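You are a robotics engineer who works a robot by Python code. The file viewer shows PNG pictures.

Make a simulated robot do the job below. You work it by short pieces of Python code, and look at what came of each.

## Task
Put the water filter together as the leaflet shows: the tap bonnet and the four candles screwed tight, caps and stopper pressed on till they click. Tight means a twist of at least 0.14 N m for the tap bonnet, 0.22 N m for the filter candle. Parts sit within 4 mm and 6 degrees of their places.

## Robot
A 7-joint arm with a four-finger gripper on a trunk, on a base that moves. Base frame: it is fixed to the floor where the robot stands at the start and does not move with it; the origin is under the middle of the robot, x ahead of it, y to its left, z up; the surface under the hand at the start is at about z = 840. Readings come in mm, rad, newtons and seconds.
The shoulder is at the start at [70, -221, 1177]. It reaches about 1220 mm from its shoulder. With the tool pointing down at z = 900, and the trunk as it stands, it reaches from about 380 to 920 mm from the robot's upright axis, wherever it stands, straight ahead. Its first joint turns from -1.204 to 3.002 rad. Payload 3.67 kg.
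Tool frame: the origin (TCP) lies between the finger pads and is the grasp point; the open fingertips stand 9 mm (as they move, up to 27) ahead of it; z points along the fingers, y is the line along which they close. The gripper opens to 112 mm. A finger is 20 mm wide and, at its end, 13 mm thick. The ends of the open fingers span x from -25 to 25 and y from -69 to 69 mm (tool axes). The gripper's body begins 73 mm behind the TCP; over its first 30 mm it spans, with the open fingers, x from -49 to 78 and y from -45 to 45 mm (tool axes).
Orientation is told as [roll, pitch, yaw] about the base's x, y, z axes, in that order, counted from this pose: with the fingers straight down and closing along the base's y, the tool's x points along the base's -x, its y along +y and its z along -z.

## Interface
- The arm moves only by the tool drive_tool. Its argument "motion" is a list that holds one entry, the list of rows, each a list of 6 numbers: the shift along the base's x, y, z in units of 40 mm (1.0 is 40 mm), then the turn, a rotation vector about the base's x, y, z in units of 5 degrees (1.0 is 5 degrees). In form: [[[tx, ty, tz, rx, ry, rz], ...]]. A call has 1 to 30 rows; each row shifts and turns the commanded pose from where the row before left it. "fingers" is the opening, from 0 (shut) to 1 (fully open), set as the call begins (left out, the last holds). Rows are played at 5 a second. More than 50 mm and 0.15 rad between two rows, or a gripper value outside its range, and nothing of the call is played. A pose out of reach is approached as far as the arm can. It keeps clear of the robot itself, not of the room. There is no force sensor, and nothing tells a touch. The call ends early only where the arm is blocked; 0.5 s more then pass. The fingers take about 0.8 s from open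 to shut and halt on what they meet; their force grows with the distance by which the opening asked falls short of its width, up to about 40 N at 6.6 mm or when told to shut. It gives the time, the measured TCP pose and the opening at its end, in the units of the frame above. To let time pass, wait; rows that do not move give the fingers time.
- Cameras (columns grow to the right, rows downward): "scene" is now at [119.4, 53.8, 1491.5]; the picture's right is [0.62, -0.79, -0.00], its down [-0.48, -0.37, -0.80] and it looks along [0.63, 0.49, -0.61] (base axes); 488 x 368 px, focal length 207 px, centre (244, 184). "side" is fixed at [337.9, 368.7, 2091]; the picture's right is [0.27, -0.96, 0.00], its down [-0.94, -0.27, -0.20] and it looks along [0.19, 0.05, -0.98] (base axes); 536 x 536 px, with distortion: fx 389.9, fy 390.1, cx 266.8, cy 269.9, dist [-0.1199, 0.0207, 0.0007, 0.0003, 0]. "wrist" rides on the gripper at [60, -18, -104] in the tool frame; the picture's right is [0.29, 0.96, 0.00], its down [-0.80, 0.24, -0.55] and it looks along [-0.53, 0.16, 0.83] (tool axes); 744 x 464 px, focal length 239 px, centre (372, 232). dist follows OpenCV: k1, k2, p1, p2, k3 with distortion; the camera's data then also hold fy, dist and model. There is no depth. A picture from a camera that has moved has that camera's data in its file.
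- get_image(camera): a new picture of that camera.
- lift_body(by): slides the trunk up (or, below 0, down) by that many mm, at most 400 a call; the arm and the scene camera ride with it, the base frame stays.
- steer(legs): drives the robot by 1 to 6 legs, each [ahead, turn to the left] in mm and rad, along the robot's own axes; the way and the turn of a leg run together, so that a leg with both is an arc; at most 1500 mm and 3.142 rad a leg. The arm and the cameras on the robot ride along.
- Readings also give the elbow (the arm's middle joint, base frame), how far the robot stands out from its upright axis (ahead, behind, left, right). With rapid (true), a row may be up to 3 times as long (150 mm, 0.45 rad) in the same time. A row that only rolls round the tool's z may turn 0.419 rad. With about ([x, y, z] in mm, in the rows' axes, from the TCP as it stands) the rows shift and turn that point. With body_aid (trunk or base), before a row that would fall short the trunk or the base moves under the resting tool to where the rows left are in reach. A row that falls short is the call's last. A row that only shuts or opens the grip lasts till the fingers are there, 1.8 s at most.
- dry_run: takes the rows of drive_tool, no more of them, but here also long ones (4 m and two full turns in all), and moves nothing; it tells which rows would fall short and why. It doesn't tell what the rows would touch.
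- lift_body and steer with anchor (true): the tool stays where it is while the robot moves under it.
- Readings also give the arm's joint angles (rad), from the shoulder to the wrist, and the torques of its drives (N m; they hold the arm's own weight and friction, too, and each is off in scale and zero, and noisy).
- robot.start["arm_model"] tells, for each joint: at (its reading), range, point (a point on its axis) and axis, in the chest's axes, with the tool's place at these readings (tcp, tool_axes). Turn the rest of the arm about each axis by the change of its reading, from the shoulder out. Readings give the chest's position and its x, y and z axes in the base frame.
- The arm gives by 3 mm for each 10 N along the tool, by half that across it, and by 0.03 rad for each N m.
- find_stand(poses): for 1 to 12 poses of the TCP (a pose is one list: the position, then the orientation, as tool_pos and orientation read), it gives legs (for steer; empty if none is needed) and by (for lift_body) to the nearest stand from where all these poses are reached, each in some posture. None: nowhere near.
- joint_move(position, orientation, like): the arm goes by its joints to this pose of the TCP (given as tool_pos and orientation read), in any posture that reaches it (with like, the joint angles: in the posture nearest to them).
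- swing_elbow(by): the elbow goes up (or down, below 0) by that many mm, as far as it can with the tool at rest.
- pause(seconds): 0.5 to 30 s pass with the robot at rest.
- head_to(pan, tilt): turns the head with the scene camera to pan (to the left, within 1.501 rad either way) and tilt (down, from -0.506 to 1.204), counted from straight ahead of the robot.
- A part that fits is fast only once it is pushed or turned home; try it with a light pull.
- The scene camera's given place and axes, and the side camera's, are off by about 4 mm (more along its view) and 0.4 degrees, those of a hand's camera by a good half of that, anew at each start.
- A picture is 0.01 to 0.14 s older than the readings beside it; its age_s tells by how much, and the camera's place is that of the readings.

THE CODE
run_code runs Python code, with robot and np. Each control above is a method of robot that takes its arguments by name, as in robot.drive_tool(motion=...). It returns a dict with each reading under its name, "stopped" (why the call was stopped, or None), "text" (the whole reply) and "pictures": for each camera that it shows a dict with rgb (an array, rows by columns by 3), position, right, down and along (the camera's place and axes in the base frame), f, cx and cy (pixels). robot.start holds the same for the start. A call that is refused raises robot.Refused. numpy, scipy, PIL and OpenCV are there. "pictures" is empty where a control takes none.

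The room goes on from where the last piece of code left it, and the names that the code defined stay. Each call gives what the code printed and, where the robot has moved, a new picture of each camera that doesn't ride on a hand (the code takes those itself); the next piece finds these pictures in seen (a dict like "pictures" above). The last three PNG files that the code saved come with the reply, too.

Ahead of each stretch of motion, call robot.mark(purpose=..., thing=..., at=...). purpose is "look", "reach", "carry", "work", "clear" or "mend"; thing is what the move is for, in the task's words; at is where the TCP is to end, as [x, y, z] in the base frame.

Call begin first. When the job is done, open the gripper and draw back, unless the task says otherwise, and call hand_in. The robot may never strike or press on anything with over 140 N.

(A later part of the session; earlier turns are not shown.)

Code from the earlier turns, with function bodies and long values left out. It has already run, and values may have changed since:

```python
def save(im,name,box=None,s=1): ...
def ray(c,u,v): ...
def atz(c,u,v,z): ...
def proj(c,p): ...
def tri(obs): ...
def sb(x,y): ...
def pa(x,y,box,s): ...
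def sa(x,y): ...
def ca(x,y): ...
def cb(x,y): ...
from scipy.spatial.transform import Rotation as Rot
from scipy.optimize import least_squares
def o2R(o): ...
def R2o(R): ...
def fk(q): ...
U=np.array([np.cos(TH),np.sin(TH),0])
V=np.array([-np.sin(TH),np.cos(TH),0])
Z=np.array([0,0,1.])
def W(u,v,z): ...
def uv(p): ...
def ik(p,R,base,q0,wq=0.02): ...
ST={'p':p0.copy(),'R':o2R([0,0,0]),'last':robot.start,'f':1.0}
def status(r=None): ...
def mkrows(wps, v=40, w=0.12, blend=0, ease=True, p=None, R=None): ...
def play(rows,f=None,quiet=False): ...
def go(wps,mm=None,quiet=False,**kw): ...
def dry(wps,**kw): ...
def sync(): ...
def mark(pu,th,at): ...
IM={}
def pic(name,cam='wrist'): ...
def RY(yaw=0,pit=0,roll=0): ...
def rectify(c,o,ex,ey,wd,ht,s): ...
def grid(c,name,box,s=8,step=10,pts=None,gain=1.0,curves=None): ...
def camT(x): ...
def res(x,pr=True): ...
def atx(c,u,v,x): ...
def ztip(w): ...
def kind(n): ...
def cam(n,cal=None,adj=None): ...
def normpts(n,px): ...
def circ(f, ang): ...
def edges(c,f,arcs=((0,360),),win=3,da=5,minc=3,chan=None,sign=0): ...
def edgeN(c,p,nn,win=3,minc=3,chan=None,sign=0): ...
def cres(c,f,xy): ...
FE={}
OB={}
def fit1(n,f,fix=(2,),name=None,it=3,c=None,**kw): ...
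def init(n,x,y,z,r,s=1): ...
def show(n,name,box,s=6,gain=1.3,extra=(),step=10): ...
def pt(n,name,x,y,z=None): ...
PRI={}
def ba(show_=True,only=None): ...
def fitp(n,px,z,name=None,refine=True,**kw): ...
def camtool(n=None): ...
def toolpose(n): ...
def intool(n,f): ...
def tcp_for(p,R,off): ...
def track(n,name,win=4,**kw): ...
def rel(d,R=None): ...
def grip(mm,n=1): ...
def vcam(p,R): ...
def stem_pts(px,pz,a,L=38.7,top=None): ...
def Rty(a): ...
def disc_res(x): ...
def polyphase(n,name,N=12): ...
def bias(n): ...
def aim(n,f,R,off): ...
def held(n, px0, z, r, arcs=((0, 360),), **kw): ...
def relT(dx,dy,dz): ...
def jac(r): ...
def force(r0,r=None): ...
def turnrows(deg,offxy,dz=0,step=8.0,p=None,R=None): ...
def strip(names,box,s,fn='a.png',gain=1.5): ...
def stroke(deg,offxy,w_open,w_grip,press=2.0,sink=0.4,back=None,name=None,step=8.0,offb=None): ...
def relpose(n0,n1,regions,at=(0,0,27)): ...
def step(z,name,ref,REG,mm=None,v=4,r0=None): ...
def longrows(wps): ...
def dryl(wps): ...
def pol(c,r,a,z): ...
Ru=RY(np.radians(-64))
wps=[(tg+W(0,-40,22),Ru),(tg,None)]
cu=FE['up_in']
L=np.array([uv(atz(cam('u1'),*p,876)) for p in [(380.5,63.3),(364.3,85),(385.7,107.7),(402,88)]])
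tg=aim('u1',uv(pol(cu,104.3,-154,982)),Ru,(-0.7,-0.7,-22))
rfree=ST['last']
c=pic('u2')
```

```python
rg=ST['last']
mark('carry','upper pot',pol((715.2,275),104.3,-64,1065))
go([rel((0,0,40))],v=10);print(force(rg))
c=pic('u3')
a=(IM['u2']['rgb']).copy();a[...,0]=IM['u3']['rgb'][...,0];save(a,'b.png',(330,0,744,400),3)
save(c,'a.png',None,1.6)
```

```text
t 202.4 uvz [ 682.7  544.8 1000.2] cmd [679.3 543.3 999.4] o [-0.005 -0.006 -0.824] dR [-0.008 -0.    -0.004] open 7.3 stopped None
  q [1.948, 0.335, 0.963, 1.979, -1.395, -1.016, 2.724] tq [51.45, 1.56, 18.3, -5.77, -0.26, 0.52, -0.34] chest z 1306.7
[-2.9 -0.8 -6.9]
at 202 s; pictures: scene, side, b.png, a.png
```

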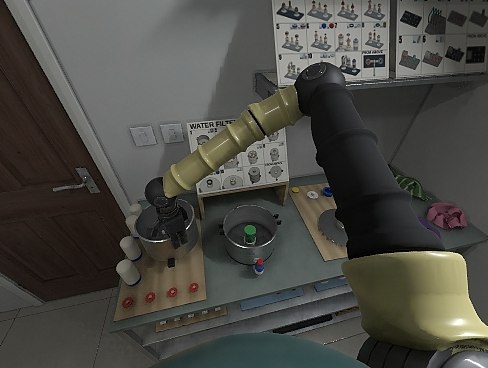

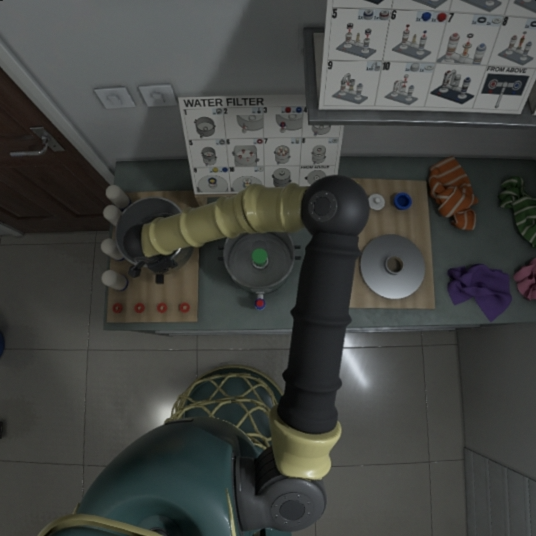

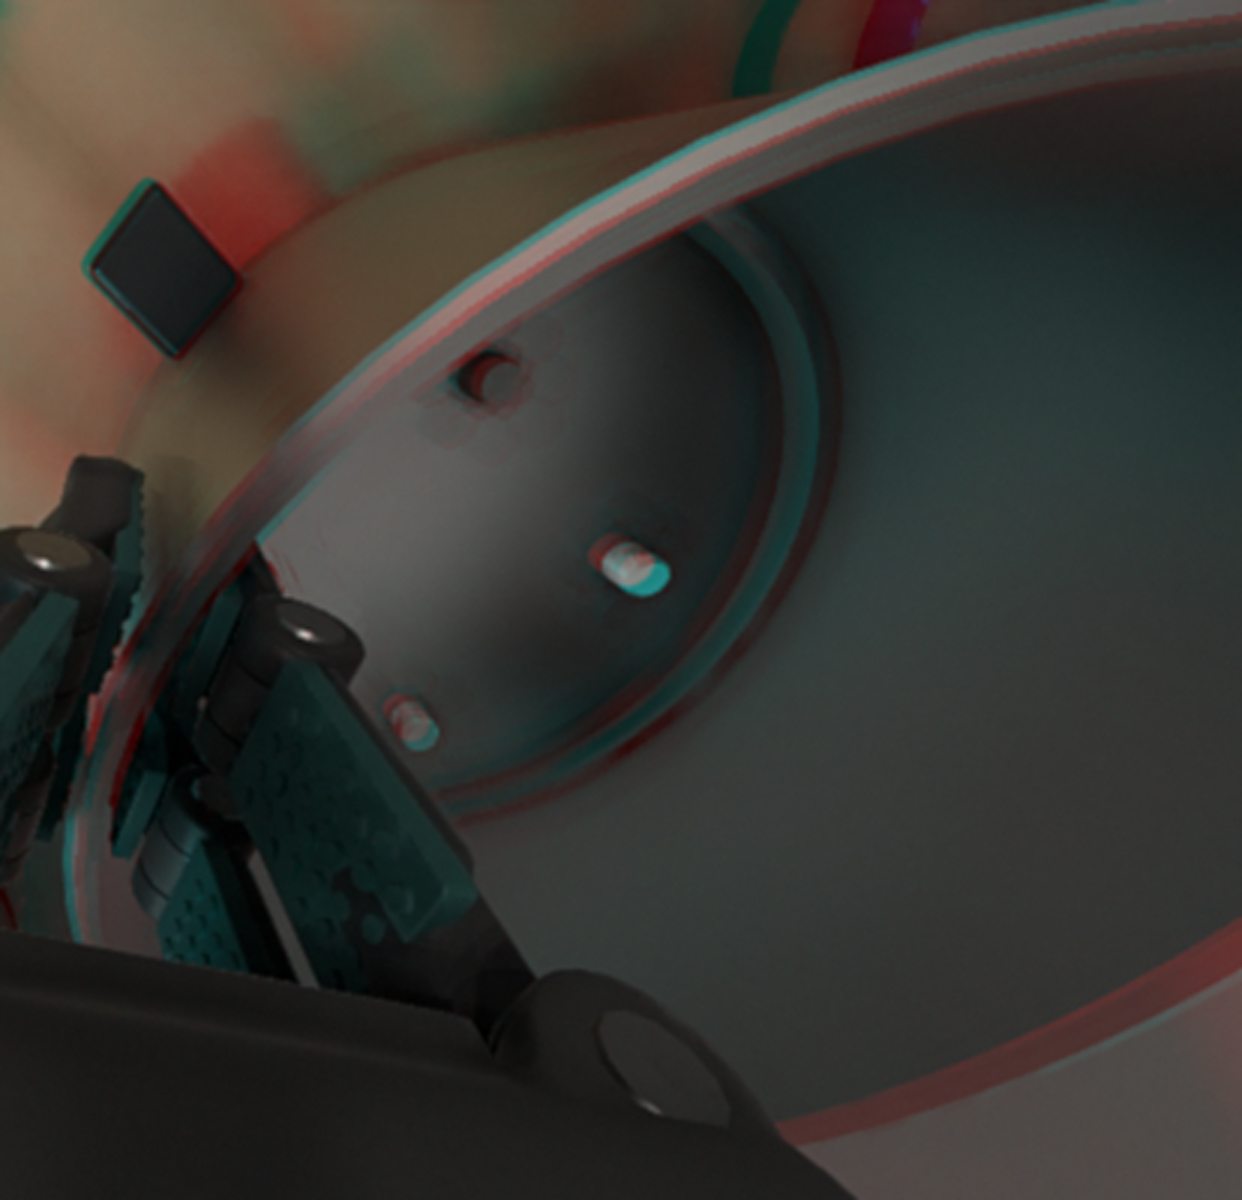

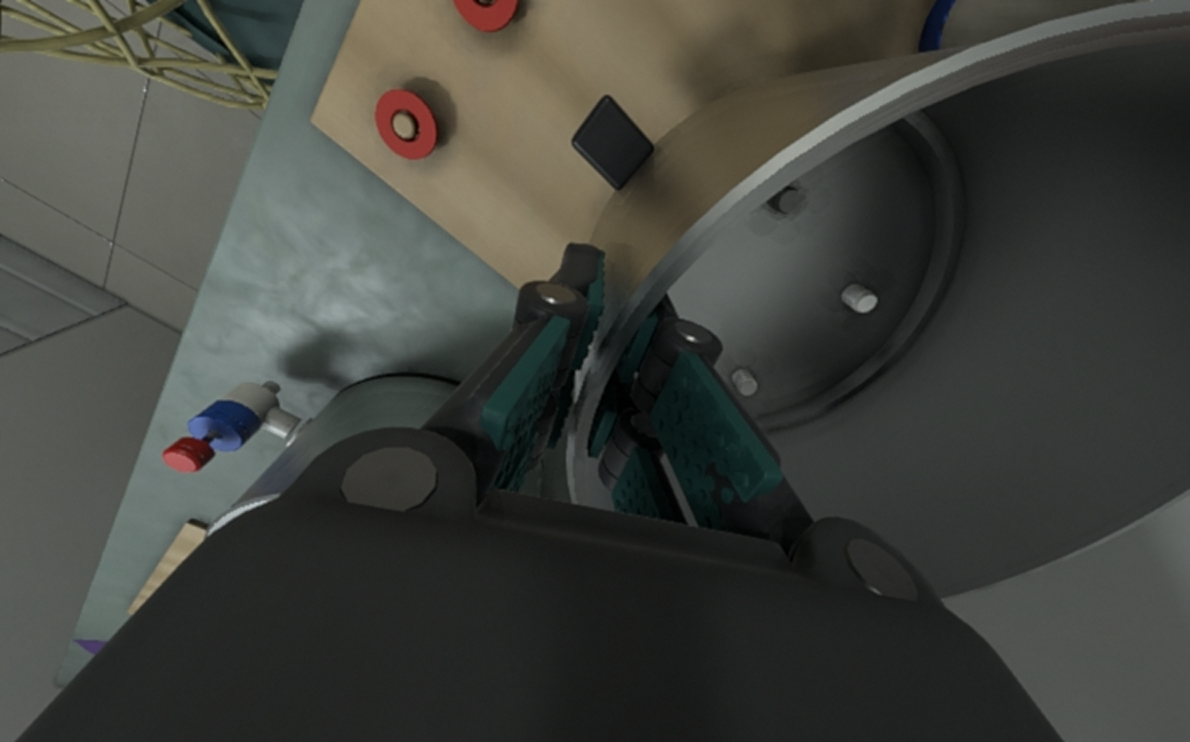

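```python
def mk_model(n,items):
    # items: list of (world points, world tangents); refined on the edges of picture n; returned in tool frame
    c=cam(n);p,R=toolpose(n);out=[];tn=[]
    for P_,T_,win in items:
        for a,t in zip(P_,T_):
            q=proj(c,[a,a+t*0.1]);d=q[1]-q[0];d/=np.linalg.norm(d);e=edgeN(c,q[:1],np.array([[d[1],-d[0]]]),win,2.0)
            if len(e): out.append(R.T@(atz(c,*e[0],a[2])-p));tn.append(R.T@t)
    return np.array(out),np.array(tn)
def citem(f,arcs,da=4,win=2):
    ang=np.concatenate([np.arange(a,b,da) for a,b in arcs]).astype(float);P_=circ(f,ang);T_=circ(f,ang+.1)-P_;return P_,T_/np.linalg.norm(T_,axis=1)[:,None],win
def litem(a,b,k=8,win=2):
    t=np.linspace(.15,.85,k)[:,None];return a+(b-a)*t,np.tile((b-a)/np.linalg.norm(b-a),(k,1)),win
def fitheld(n,model,x0=None,wins=(8,4,2,1.5)):
    M,T_=model;c=camtool();c['rgb']=IM[n]['rgb'];x=np.zeros(6) if x0 is None else x0.copy()
    tf=lambda x,P_:P_@Rot.from_rotvec(x[3:]/100).as_matrix().T+x[:3]
    for w in wins:
        q=proj(c,tf(x,M));d=proj(c,tf(x,M+T_*.1))-q;d/=np.linalg.norm(d,axis=1)[:,None];N=np.c_[d[:,1],-d[:,0]];E=[];K=[]
        for i in range(len(M)):
            e=edgeN(c,q[i:i+1],N[i:i+1],w,2.0)
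            if len(e): E.append(e[0]);K.append(i)
        E=np.array(E);s=least_squares(lambda x:((proj(c,tf(x,M[K]))-E)*N[K]).sum(1),x,loss='cauchy',f_scale=max(.3,w/4));x=s.x
    print(n,'t',x[:3].round(2),'rot deg',np.degrees(x[3:]/100).round(2),'inl',(np.abs(s.fun)<.7).sum(),'/',len(M),'med',np.median(np.abs(s.fun)).round(2))
    return x,proj(c,tf(x,M))
track('u2o','up_out',arcs=((-25,40),(130,190)),da=2,win=3,minc=2);track('u2o','up_in',arcs=((135,185),(215,245)),da=2,win=3);track('u2o','w0',chan=(1,-1,0),da=8)
track('u2','w0',chan=(1,-1,0),da=8);track('u2','up_out',arcs=((-25,40),(130,190)),da=2,win=3,minc=2)
fitp('u1',[(540,135),(531,98),(510,74),(530,180),(505,206),(380,195)],852,'up_floor',refine=False)
fitp('u2',[(591,140),(585,105),(565,82),(580,185),(550,230),(500,262)],852,'up_floor',arcs=((-40,100),),win=4,chan=(1,1,1),sign=1)
PRI['up_floor','up_in']=((.1,.1,30),[0,0,-130])
pt('u1','studA',466.3,113.7,864);pt('u1','studB',507.3,165,864);pt('u2','studA',497,127.5);pt('u2','studB',546,191.3);pt('u2','studC',470.5,244,864)
for i,(a,b) in enumerate(zip([(380.5,63.3),(364.3,85),(385.7,107.7),(402,88)],[(382.3,60),(359.5,90.5),(389.3,120.5),(412,93.3)])): pt('u1',f'lug{i}',*a,876);pt('u2',f'lug{i}',*b)
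ba(only=['up','stud','lug'])
cu=FE['up_in'];Lg=[W(*FE[f'lug{i}']) for i in range(4)]
items=[citem(FE['up_out'],((-22,30),(135,186),(214,236)),3),citem(FE['up_in'],((138,172),(216,236)),3),citem(FE['up_floor'],((-20,100),),5,3)]+[litem(Lg[i],Lg[(i+1)%4]) for i in range(4)]+[citem([*FE[s_],5.7],((-60,130),),20,1.5) for s_ in ('studB','studC')]
MOD=mk_model('u2',items)
x3,q=fitheld('u3',MOD,np.array([0,0,0,2.,0,0]))
grid(IM['u3'],'a.png',(330,0,744,400),3.2,20,pts=q,gain=1.4)
```

```text
u2o up_out [772.67 588.72 981.7  106.24] n 46 / 46 rms 0.15
u2o up_in [779.75 589.86 982.03 107.26] n 19 / 28 rms 0.33
u2o w0 [567.26 516.12 857.8   15.99] n 45 / 45 rms 0.12
u2 w0 [567.17 516.12 857.8   16.02] n 45 / 45 rms 0.14
u2 up_out [773.92 587.91 981.7  108.03] n 32 / 33 rms 0.2
u1 up_floor [775.27 588.81 852.    98.07]
u2 up_floor [772.28 585.98 852.    99.05] n 25 / 26 rms 0.28
wrist cal [0.3077 1.0844 0.9798 0.0021 0.0024 0.0004] sd [0.4004 0.6072 0.6512 0.0009 0.001  0.0011]
lug0       [639.9 599.7 866.9] sd [ 0.6  1.2 22.5] 2
lug1       [640.3 577.3 882. ] sd [ 0.6  1.3 18.7] 2
lug2       [668.  577.4 877.6] sd [ 1.8  1.  12.3] 2
lug3       [667.6 599.7 876.1] sd [ 2.   0.9 14.1] 2
studA      [734.3 629.4 865.2] sd [2.3 1.2 5.3] 2
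studB      [815.7 630.9 862.7] sd [3.  1.  3.9] 2
studC      [814.7 550.9 864. ] sd [2.9 1.  3. ] 1
up_floor   [775.  589.  849.8  98.5] sd [0.6 0.6 1.4 0.4] 2
up_in      [775.  589.1 982.  103.7] sd [0.6 0.6 1.  0.4] 4
up_out     [775.  588.9 981.3 108.9] sd [0.6 0.6 1.  0.4] 4
up_rim     [775.  589.1 982.  104.9] sd [0.6 0.6 1.  0.8] 1
  big ('t1', 'cup_in') 4.9
  big ('p5', 'tap_top') 4.6
  big ('l0', 'up_in') 4.0
  big ('u2o', 'up_out') 4.5
  big ('u2o', 'up_in') 12.6
  big ('u1', 'up_floor') 9.8
u3 t [0.05 0.66 0.02] rot deg [ 1.73  0.19 -0.07] inl 100 / 105 med 0.11
at 202 s; pictures: a.png
```

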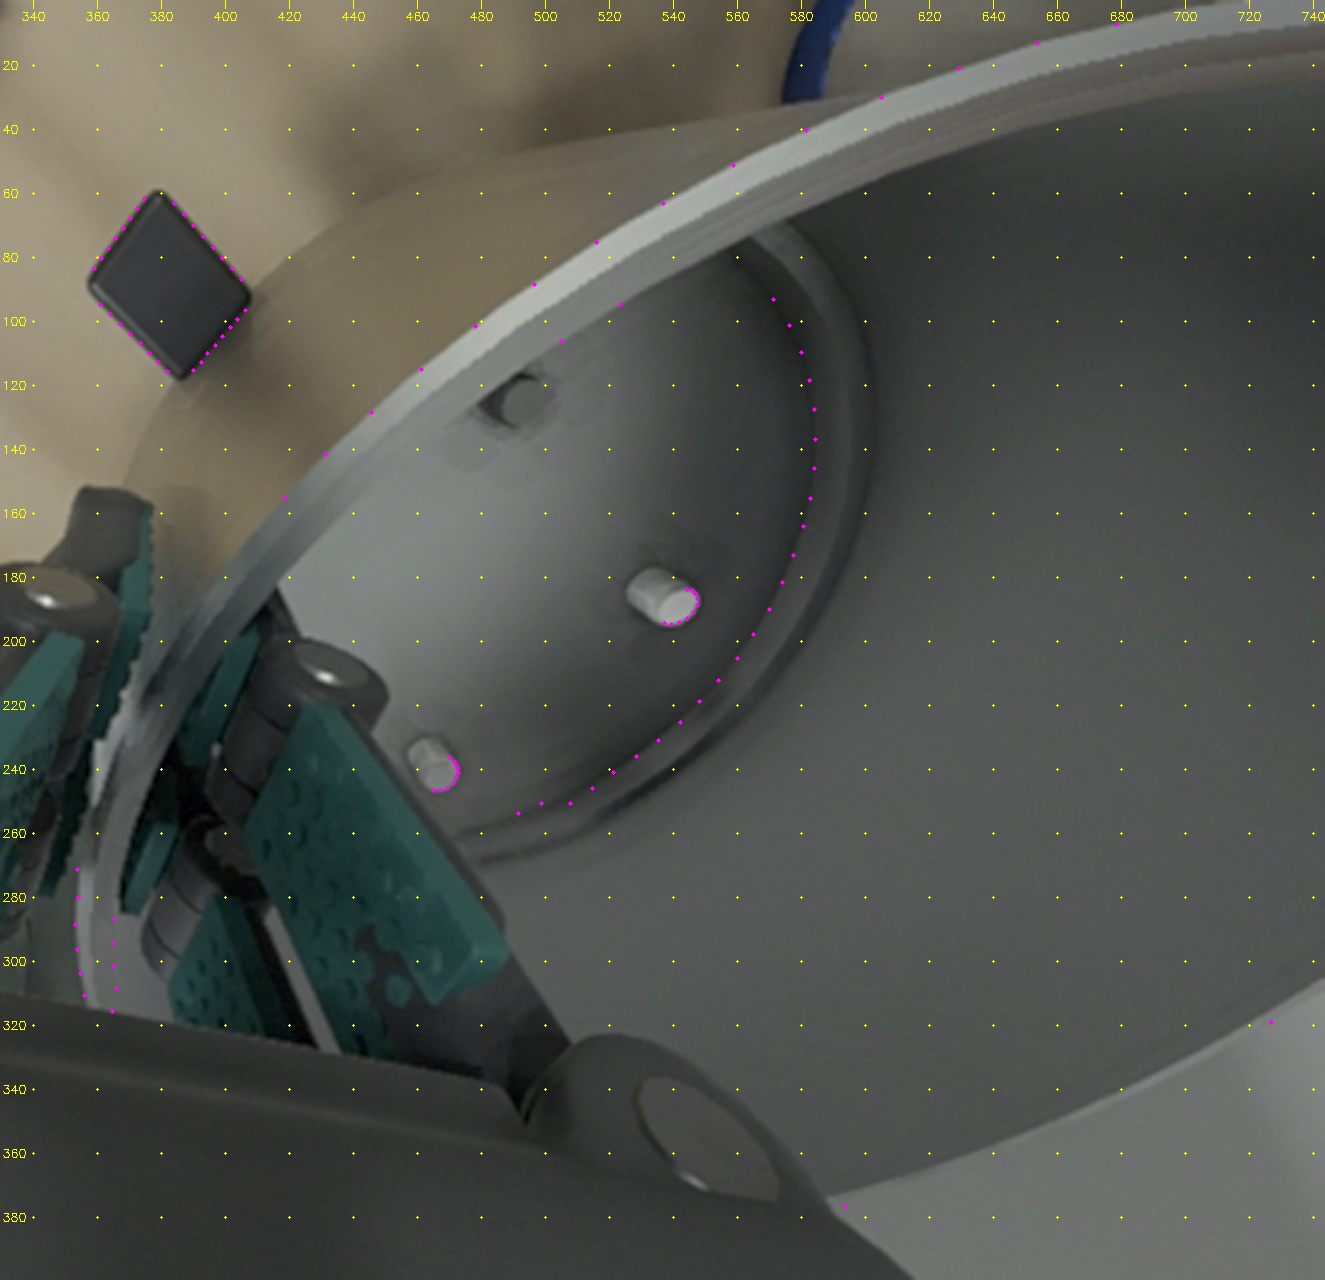

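```python
for k in [('u2o','up_in'),('u1','up_floor'),('u2o','up_out'),('u2','up_floor')]: del OB[k]
ba(only=['up','stud','lug','low2'])
cu=FE['up_in'];Lg=[W(*FE[f'lug{i}']) for i in range(4)];lc=uv(np.mean(Lg,0));la=np.arctan2(lc[1]-cu[1],lc[0]-cu[0]);print('lug angle',np.degrees(la))
p2,R2=toolpose('u2')
BEN=np.array([U,V,Z]).T
Rp0=R2.T@BEN@Rot.from_euler('z',la).as_matrix();tp0=R2.T@(W(cu[0],cu[1],848)-p2)   # pot frame in tool: x to the lug, z up, origin at its foot
def potpose(x): Q=Rot.from_rotvec(x[3:]/100).as_matrix();return Q@tp0+x[:3],Q@Rp0
def pot_tool(x,c,ang):
    tp,Rp=potpose(x);Rt=BEN@Rot.from_euler('z',np.radians(ang)).as_matrix()@Rp.T;return W(*c)-Rt@tp,Rt
x3,_=fitheld('u3',MOD,x3,wins=(2,1.5))
bb=W(-2.3,-0.8,-0.5)
def pw(c,ang): p,R=pot_tool(x3,c,ang);return p+bb,R
wps=[pw((772,584,965),-179),pw((750,540,1000),-168),pw((722,400,1003),-125),pw((715.2,274.9,1000),-90),pw((715.2,274.9,963.5+14),-90)]
print([uv(w[0]).round() for w in wps])
dry(wps,blend=25,v=24,w=0.09)
go(wps,blend=25,v=24,w=0.09)
c=pic('u4');save(c,'a.png',None,1.6)
x4,q=fitheld('u4',MOD,x3)
grid(c,'b.png',(330,20,500,170),8,gain=1.5)
```

```text
wrist cal [ 0.8681  1.1785  0.8493  0.0027  0.0003 -0.0008] sd [0.4115 0.6145 0.6569 0.0011 0.001  0.0011]
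low2_in    [714.6 274.5 964.7 102.1] sd [0.7 0.6 1.6 0.9] 4
low2_out   [714.6 274.7 964.7 106.3] sd [0.8 0.6 1.6 1. ] 1
lug0       [639.9 599.6 861.9] sd [ 0.6  1.2 23.9] 2
lug1       [640.2 577.3 886.8] sd [ 0.6  1.3 18.2] 2
lug2       [667.9 577.1 878.2] sd [ 1.7  1.  11.9] 2
lug3       [667.8 599.3 875.2] sd [ 1.9  0.9 13.8] 2
studA      [734.1 628.9 865.5] sd [2.3 1.1 5.2] 2
studB      [815.  630.2 863.3] sd [3.  1.  3.9] 2
studC      [814.6 550.4 864. ] sd [2.9 1.  3. ] 1
up_in      [774.9 589.  981.7 103.2] sd [0.6 0.6 1.  0.4] 3
up_out     [774.8 588.8 981.3 108.6] sd [0.6 0.6 1.  0.4] 3
up_rim     [774.9 589.  981.7 105. ] sd [0.6 0.6 1.  0.8] 1
  big ('t1', 'cup_in') 4.9
  big ('p5', 'tap_top') 4.6
  big ('l0', 'up_in') 4.0
lug angle -179.68238220239994
u3 t [ 0.19  0.93 -0.1 ] rot deg [ 1.87  0.18 -0.06] inl 100 / 105 med 0.11
[array([ 677.,  536., 1076.]), array([ 666.,  475., 1111.]), array([ 703.,  296., 1114.]), array([ 758.,  181., 1111.]), array([ 758.,  181., 1089.])]
25 every row is in reach
t 208.2 uvz [ 761.3  181.3 1090.7] cmd [ 758.3  180.5 1088.6] o [ 0.019 -0.014  0.738] dR [-0.001 -0.011 -0.004] open 7.3 stopped None
  q [2.086, 1.079, 0.941, 2.033, -1.422, -1.297, 0.543] tq [38.91, -15.54, 20.16, -3.75, 0.59, 0.49, -0.08] chest z 1310.8
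u4 t [0.33 1.11 0.61] rot deg [2.09 0.2  0.09] inl 80 / 105 med 0.26
at 208 s; pictures: scene, side, a.png, b.png
```

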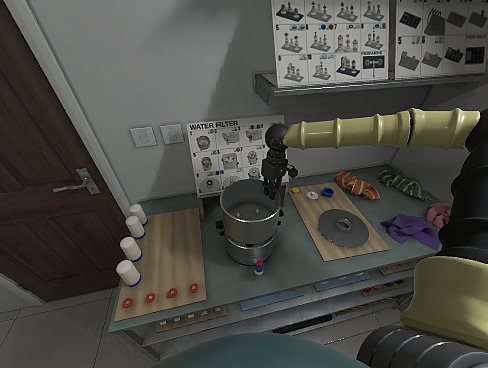

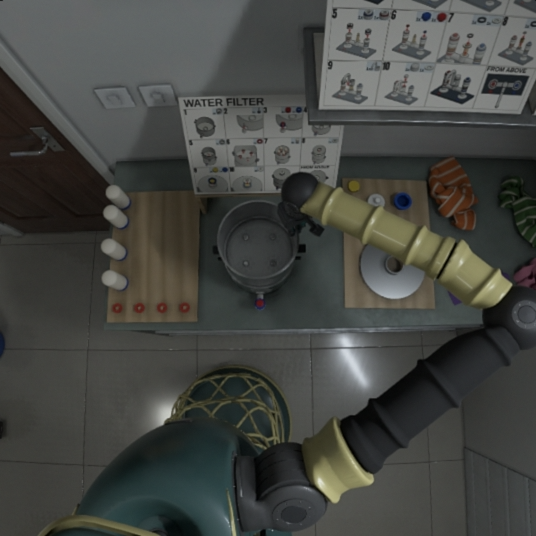

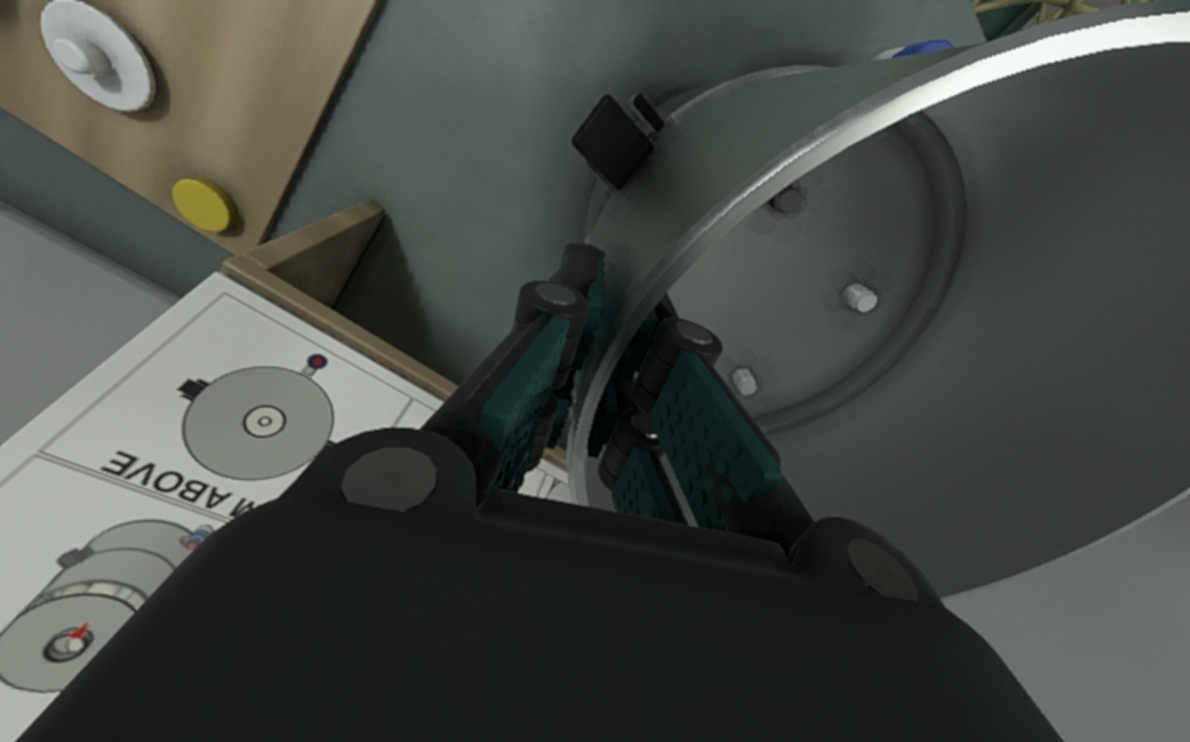

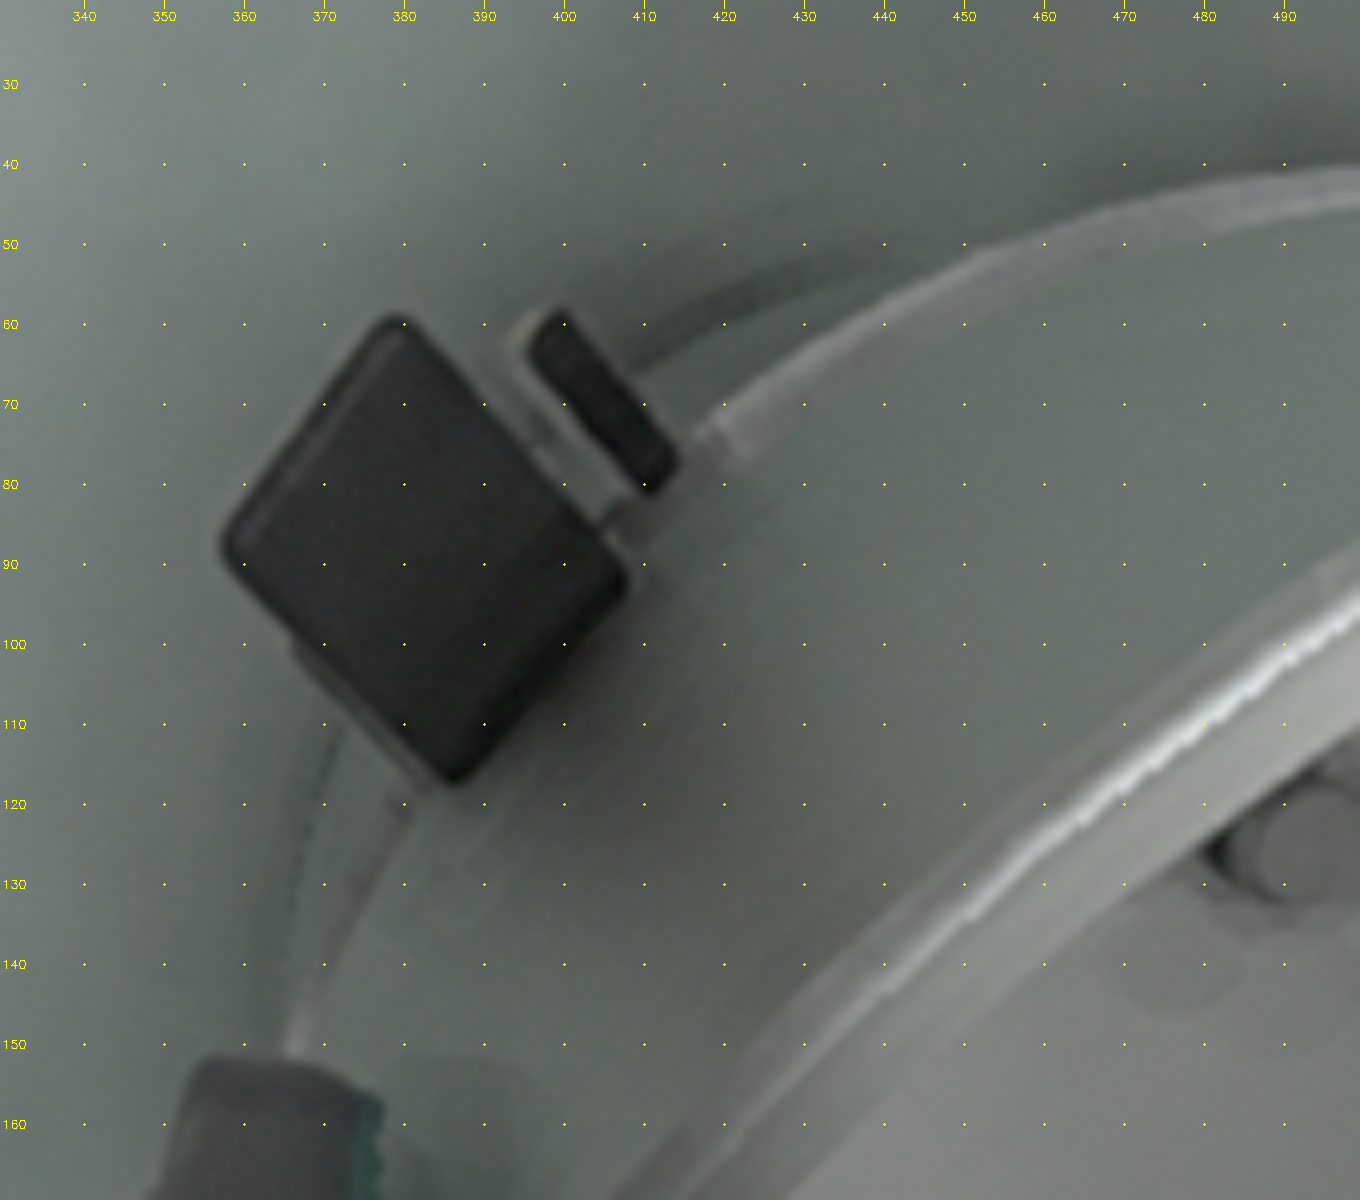

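```python
import inspect
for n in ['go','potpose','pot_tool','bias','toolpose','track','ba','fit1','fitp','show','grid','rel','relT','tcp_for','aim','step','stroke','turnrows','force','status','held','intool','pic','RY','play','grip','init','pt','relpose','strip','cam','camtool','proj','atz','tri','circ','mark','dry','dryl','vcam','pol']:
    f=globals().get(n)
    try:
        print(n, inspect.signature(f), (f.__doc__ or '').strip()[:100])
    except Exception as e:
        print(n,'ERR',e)
print(list(FE.keys()))
print(list(IM.keys()))
print(x4)
status()
```

```text
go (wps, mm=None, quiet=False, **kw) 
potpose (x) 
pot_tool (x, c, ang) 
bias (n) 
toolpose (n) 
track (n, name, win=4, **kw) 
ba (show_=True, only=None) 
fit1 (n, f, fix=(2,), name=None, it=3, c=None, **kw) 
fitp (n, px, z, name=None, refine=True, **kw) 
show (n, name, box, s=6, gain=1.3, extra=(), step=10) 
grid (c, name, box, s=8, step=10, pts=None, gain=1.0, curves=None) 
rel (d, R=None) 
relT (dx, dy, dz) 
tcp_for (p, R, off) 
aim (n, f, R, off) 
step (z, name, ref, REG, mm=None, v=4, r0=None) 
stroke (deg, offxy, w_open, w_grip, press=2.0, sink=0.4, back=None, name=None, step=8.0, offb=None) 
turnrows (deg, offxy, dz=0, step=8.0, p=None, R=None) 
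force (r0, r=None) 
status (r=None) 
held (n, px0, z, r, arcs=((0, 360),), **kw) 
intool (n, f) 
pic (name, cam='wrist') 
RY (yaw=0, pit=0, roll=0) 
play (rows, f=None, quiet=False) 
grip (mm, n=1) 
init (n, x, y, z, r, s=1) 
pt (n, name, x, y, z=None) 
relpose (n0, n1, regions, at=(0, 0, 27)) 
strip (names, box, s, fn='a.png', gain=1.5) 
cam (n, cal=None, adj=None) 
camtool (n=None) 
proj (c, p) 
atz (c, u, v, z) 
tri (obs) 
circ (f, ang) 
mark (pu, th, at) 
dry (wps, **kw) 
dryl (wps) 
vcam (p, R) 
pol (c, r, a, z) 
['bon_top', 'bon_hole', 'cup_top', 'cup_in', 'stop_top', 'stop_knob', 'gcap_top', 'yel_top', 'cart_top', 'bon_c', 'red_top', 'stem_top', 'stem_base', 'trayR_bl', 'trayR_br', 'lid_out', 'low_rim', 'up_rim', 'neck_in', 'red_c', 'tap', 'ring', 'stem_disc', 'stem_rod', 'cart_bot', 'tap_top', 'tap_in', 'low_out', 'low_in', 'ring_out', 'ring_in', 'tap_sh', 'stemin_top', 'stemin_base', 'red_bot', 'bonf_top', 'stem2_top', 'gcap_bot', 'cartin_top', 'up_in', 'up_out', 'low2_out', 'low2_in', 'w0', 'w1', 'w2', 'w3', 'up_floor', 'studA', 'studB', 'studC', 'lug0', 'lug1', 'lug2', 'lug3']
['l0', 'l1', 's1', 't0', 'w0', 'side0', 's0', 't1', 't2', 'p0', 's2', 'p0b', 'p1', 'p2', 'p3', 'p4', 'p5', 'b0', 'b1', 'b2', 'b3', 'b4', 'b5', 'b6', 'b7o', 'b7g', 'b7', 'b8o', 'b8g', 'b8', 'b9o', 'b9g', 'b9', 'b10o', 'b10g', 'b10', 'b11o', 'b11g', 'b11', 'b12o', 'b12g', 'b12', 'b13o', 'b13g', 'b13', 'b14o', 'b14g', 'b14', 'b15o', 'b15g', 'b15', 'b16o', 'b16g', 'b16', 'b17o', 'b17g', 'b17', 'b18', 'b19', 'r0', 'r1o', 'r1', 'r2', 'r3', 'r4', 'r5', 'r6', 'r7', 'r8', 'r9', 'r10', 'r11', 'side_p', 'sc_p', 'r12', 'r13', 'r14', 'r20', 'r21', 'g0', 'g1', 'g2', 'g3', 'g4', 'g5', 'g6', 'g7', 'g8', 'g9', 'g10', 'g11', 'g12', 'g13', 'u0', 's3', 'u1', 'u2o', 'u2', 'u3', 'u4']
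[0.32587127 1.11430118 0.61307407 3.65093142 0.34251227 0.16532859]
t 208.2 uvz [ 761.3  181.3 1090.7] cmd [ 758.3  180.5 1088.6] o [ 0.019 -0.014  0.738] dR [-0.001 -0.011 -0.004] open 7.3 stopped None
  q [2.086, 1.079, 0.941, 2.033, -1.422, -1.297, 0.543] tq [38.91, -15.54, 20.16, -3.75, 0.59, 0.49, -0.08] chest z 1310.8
at 208 s; pictures: none, as the robot has not moved
```

```python
import dis,types
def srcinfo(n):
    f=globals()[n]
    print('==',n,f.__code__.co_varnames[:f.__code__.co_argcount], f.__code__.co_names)
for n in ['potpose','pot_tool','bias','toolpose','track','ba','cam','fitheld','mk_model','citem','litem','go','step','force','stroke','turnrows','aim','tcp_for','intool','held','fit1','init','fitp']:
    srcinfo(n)
print(FE['low2_out'],FE['low2_in'],FE['stop_top'],FE['yel_top'])
print(type(OB), len(OB), type(PRI))
save(IM['u4'],'u4.png') if False else None
print(IM['u4'].keys())
grid(IM['u4'],'a.png',(0,0,744,464),s=2,step=50,gain=1.3)
```

```text
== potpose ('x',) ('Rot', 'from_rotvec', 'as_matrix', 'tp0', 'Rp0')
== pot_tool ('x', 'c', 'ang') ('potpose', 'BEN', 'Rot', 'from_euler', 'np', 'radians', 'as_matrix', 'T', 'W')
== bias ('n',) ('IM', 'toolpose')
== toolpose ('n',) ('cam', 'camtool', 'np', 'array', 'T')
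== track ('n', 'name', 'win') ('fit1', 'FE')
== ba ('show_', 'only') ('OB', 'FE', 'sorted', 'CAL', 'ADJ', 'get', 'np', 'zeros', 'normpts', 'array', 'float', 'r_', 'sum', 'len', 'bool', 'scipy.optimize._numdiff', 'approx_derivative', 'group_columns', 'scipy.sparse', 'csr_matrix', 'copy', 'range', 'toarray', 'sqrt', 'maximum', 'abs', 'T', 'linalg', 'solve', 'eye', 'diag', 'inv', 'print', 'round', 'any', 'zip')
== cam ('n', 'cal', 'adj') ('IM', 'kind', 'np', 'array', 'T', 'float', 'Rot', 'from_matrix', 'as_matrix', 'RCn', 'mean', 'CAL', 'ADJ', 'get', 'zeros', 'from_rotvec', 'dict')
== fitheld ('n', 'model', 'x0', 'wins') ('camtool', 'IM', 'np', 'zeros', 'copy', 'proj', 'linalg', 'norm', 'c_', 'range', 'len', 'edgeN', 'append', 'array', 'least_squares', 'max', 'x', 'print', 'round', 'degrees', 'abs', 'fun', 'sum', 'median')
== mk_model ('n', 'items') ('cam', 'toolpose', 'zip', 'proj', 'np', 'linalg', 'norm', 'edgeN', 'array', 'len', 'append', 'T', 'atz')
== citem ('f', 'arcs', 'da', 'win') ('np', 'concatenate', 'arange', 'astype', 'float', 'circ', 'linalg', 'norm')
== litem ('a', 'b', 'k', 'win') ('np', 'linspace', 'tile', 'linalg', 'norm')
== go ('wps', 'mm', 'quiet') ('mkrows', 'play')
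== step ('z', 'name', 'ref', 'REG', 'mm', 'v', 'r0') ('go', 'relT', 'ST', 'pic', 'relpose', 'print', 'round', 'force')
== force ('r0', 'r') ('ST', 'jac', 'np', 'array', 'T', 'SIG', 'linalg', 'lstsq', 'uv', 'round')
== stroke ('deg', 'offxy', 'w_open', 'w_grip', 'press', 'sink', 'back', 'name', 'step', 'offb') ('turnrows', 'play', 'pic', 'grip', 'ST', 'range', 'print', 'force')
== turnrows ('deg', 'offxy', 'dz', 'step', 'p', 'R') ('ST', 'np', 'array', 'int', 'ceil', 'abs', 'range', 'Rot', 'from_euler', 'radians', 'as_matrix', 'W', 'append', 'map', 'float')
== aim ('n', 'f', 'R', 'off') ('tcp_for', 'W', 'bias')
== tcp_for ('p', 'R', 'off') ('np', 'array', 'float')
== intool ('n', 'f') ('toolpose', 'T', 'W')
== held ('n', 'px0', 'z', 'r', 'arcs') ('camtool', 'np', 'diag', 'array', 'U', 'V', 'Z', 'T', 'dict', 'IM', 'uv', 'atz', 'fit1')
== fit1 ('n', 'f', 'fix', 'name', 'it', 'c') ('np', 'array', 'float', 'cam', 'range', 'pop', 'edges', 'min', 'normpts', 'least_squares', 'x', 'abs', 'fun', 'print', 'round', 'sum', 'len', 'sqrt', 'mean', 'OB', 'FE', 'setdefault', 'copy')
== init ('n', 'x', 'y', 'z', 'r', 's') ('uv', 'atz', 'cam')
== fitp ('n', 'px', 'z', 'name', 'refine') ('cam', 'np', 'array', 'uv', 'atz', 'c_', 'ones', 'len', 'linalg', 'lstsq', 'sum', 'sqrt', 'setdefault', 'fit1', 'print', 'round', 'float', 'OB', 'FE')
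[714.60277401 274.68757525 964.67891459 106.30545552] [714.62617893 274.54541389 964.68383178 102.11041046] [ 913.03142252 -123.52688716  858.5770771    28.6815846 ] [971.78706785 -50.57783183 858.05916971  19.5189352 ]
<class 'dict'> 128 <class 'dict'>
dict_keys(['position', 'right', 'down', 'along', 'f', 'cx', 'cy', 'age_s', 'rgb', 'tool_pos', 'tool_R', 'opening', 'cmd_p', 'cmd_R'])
at 208 s; pictures: a.png
```

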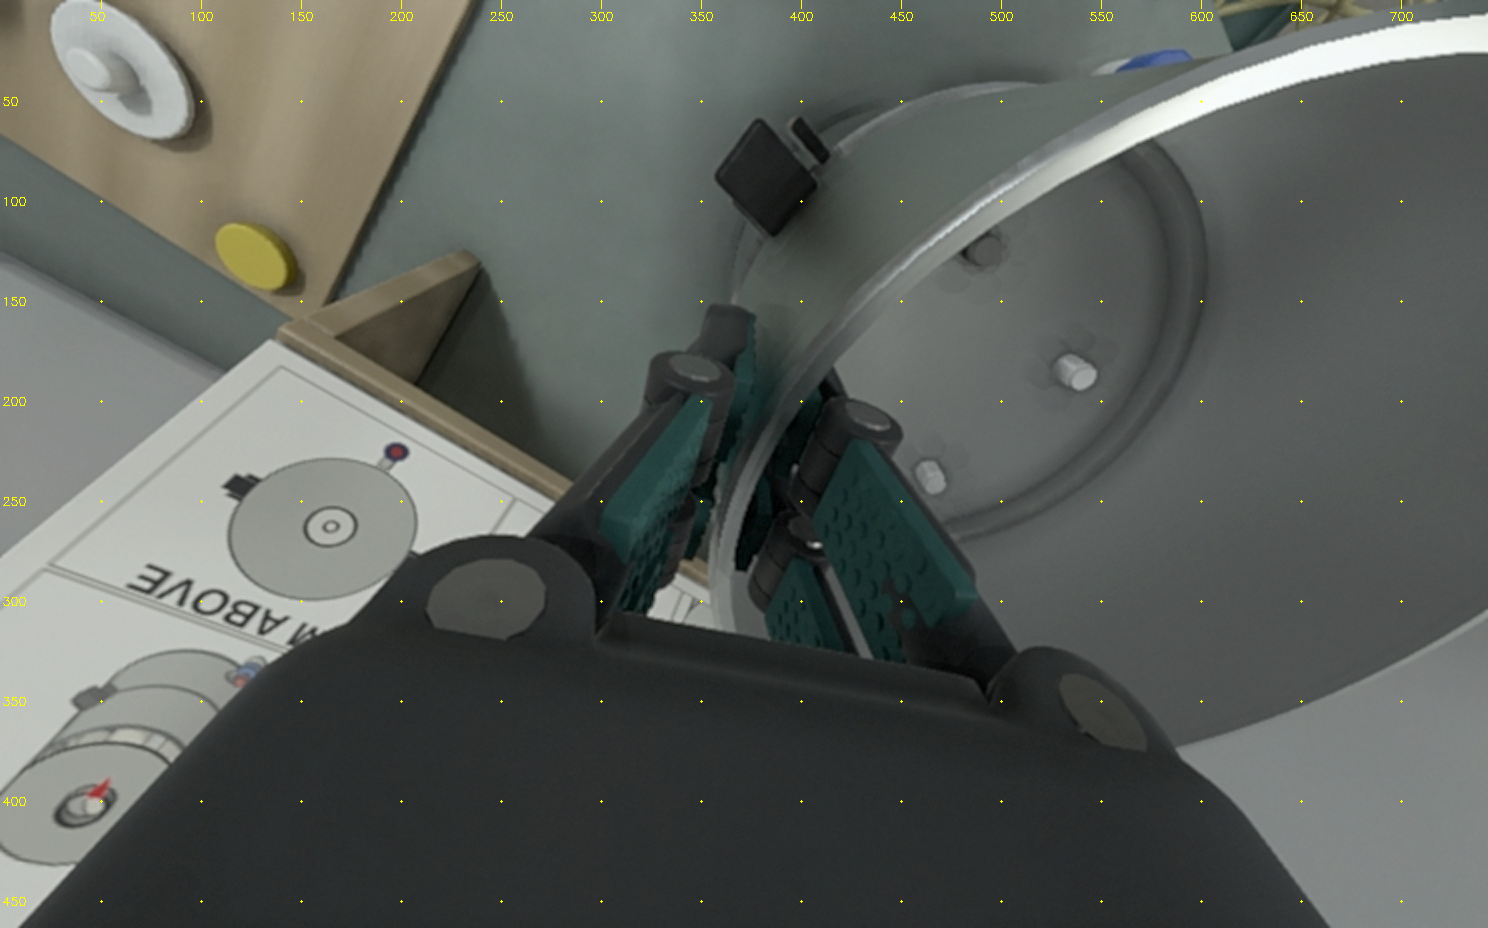

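```python
print(track('u4','stop_top'))
print(track('u4','yel_top'))
show('u4','a.png',(330,20,520,170),s=8,gain=1.6,extra=[FE['low2_out'],FE['low2_in']])
print(tp0, Rp0)
print(potpose(x4))
print(toolpose('u4'))
print(FE['lug0'],FE['lug1'],FE['lug2'],FE['lug3'],FE['up_out'],FE['up_in'],FE['up_floor'])
```

```text
u4 stop_top [ 912.49 -123.56  858.58   28.92] n 61 / 62 rms 0.2
[ 912.48589318 -123.55850217  858.5770771    28.92452238]
u4 yel_top [971.51 -50.85 858.06  19.53] n 72 / 72 rms 0.15
[971.51318711 -50.85360863 858.05916971  19.53169248]
[  0.72279388 103.68587069 111.19115483] [[ 0.43200209 -0.90186671 -0.00326023]
 [-0.90186618 -0.43198255 -0.00533582]
 [ 0.00340383  0.00524537 -0.99998045]]
(array([  1.26787143, 100.67388839, 115.5119703 ]), array([[ 0.43344505, -0.90115504, -0.00670618],
       [-0.90064712, -0.43343263,  0.03115973],
       [-0.03098642, -0.00746613, -0.99949192]]))
(array([ 674.34848685,  395.93762574, 1088.88953799]), array([[-0.74029201, -0.67227813, -0.00313752],
       [-0.67215324,  0.74004582,  0.02328539],
       [-0.01333235,  0.01934688, -0.99972394]]))
[639.88333506 599.5921307  861.85069084] [640.24724145 577.29334886 886.76262185] [667.93445078 577.10233659 878.21836832] [667.75737064 599.34632077 875.1986475 ] [774.81948501 588.81456531 981.28831702 108.63555515] [774.93298017 589.00417635 981.73976173 103.16230008] [775.01646541 588.98235076 849.81375269  98.47232678]
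at 208 s; pictures: a.png
```

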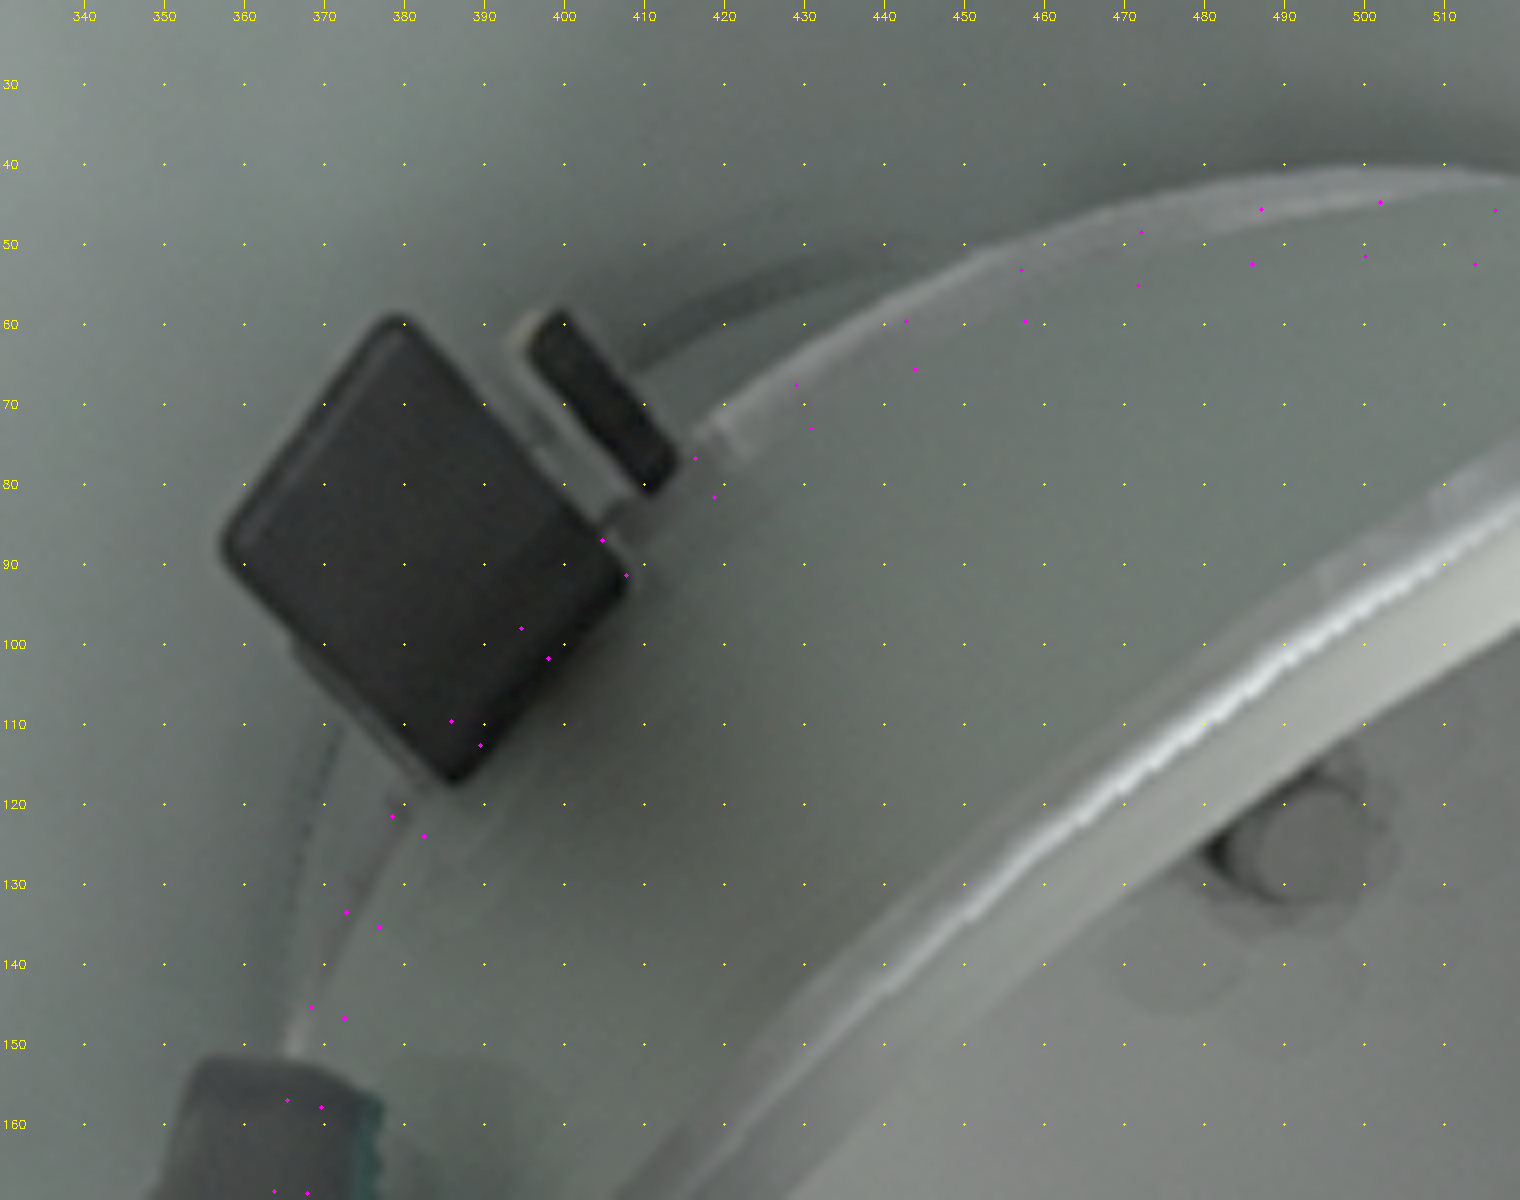

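```python
ba(show_=False,only=['stop_top','yel_top']) if False else None
c=cam('u4')
pT,RT=toolpose('u4')
tp,Rp=potpose(x4)
foot=pT+RT@tp; Rw=RT@Rp
print('foot uvz',uv(foot).round(2)); print('axis uvz',(BEN.T@Rw[:,2]).round(4) if BEN.shape==(3,3) else BEN)
print('potR in bench',(BEN.T@Rw).round(4))
# lower rim outer px
px=[(416.5,73.2),(430,63.5),(440,57),(455,49.3),(470,44),(485,41),(500,40.2),(373,110),(368.5,125),(365.5,145)]
P=np.array([uv(atz(c,a,b,964.0)) for a,b in px]); print(P.round(1))
for cu in [(715.2,274.9),(714.6,274.6)]:
    print(np.hypot(P[:,0]-cu[0],P[:,1]-cu[1]).round(1))
print('fork', [uv(atz(c,a,b,970)).round(1) for a,b in [(395,63),(400,58),(414.5,77),(411,81.5),(366,101),(383,119)]])
print('cam',uv(c['position']) if 'position' in c else c.keys())
print(FE['low_out'],FE['low_in'],FE['low_rim'])
print(bias('u4'))
```

```text
foot uvz [717.   274.65 975.34]
axis uvz [-0.011   0.0079  0.9999]
potR in bench [[-0.008   0.9999 -0.011 ]
 [-0.9999 -0.0079  0.0079]
 [ 0.0078  0.0111  0.9999]]
[[690.7 169.1 964. ]
 [679.4 172.2 964. ]
 [671.6 174.7 964. ]
 [660.9 179.5 964. ]
 [651.4 185.3 964. ]
 [642.8 192.2 964. ]
 [635.  200.2 964. ]
 [733.3 161.  964. ]
 [744.8 166.1 964. ]
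 [759.5 175.4 964. ]]
[108.6 108.8 109.2 109.8 110.  109.9 109.7 115.3 112.8 108.9]
[108.2 108.3 108.7 109.2 109.4 109.3 109.  115.1 112.6 108.8]
fork [array([698. , 151.3, 970. ]), array([693.3, 151.9, 970. ]), array([694.1, 168.9, 970. ]), array([697.9, 169.1, 970. ]), array([731.7, 151.7, 970. ]), array([732.2, 171.3, 970. ])]
cam [ 713.76469752  137.32540905 1191.16209449]
[715.08126894 275.02674359 963.43395014 107.9010887 ] [715.24622867 275.1197825  963.56852342 102.76633167] [715.05000813 275.03729377 963.42809518 105.75515032]
[-1.93517704 -1.58721523 -0.27049759]
at 208 s; pictures: none, as the robot has not moved
```

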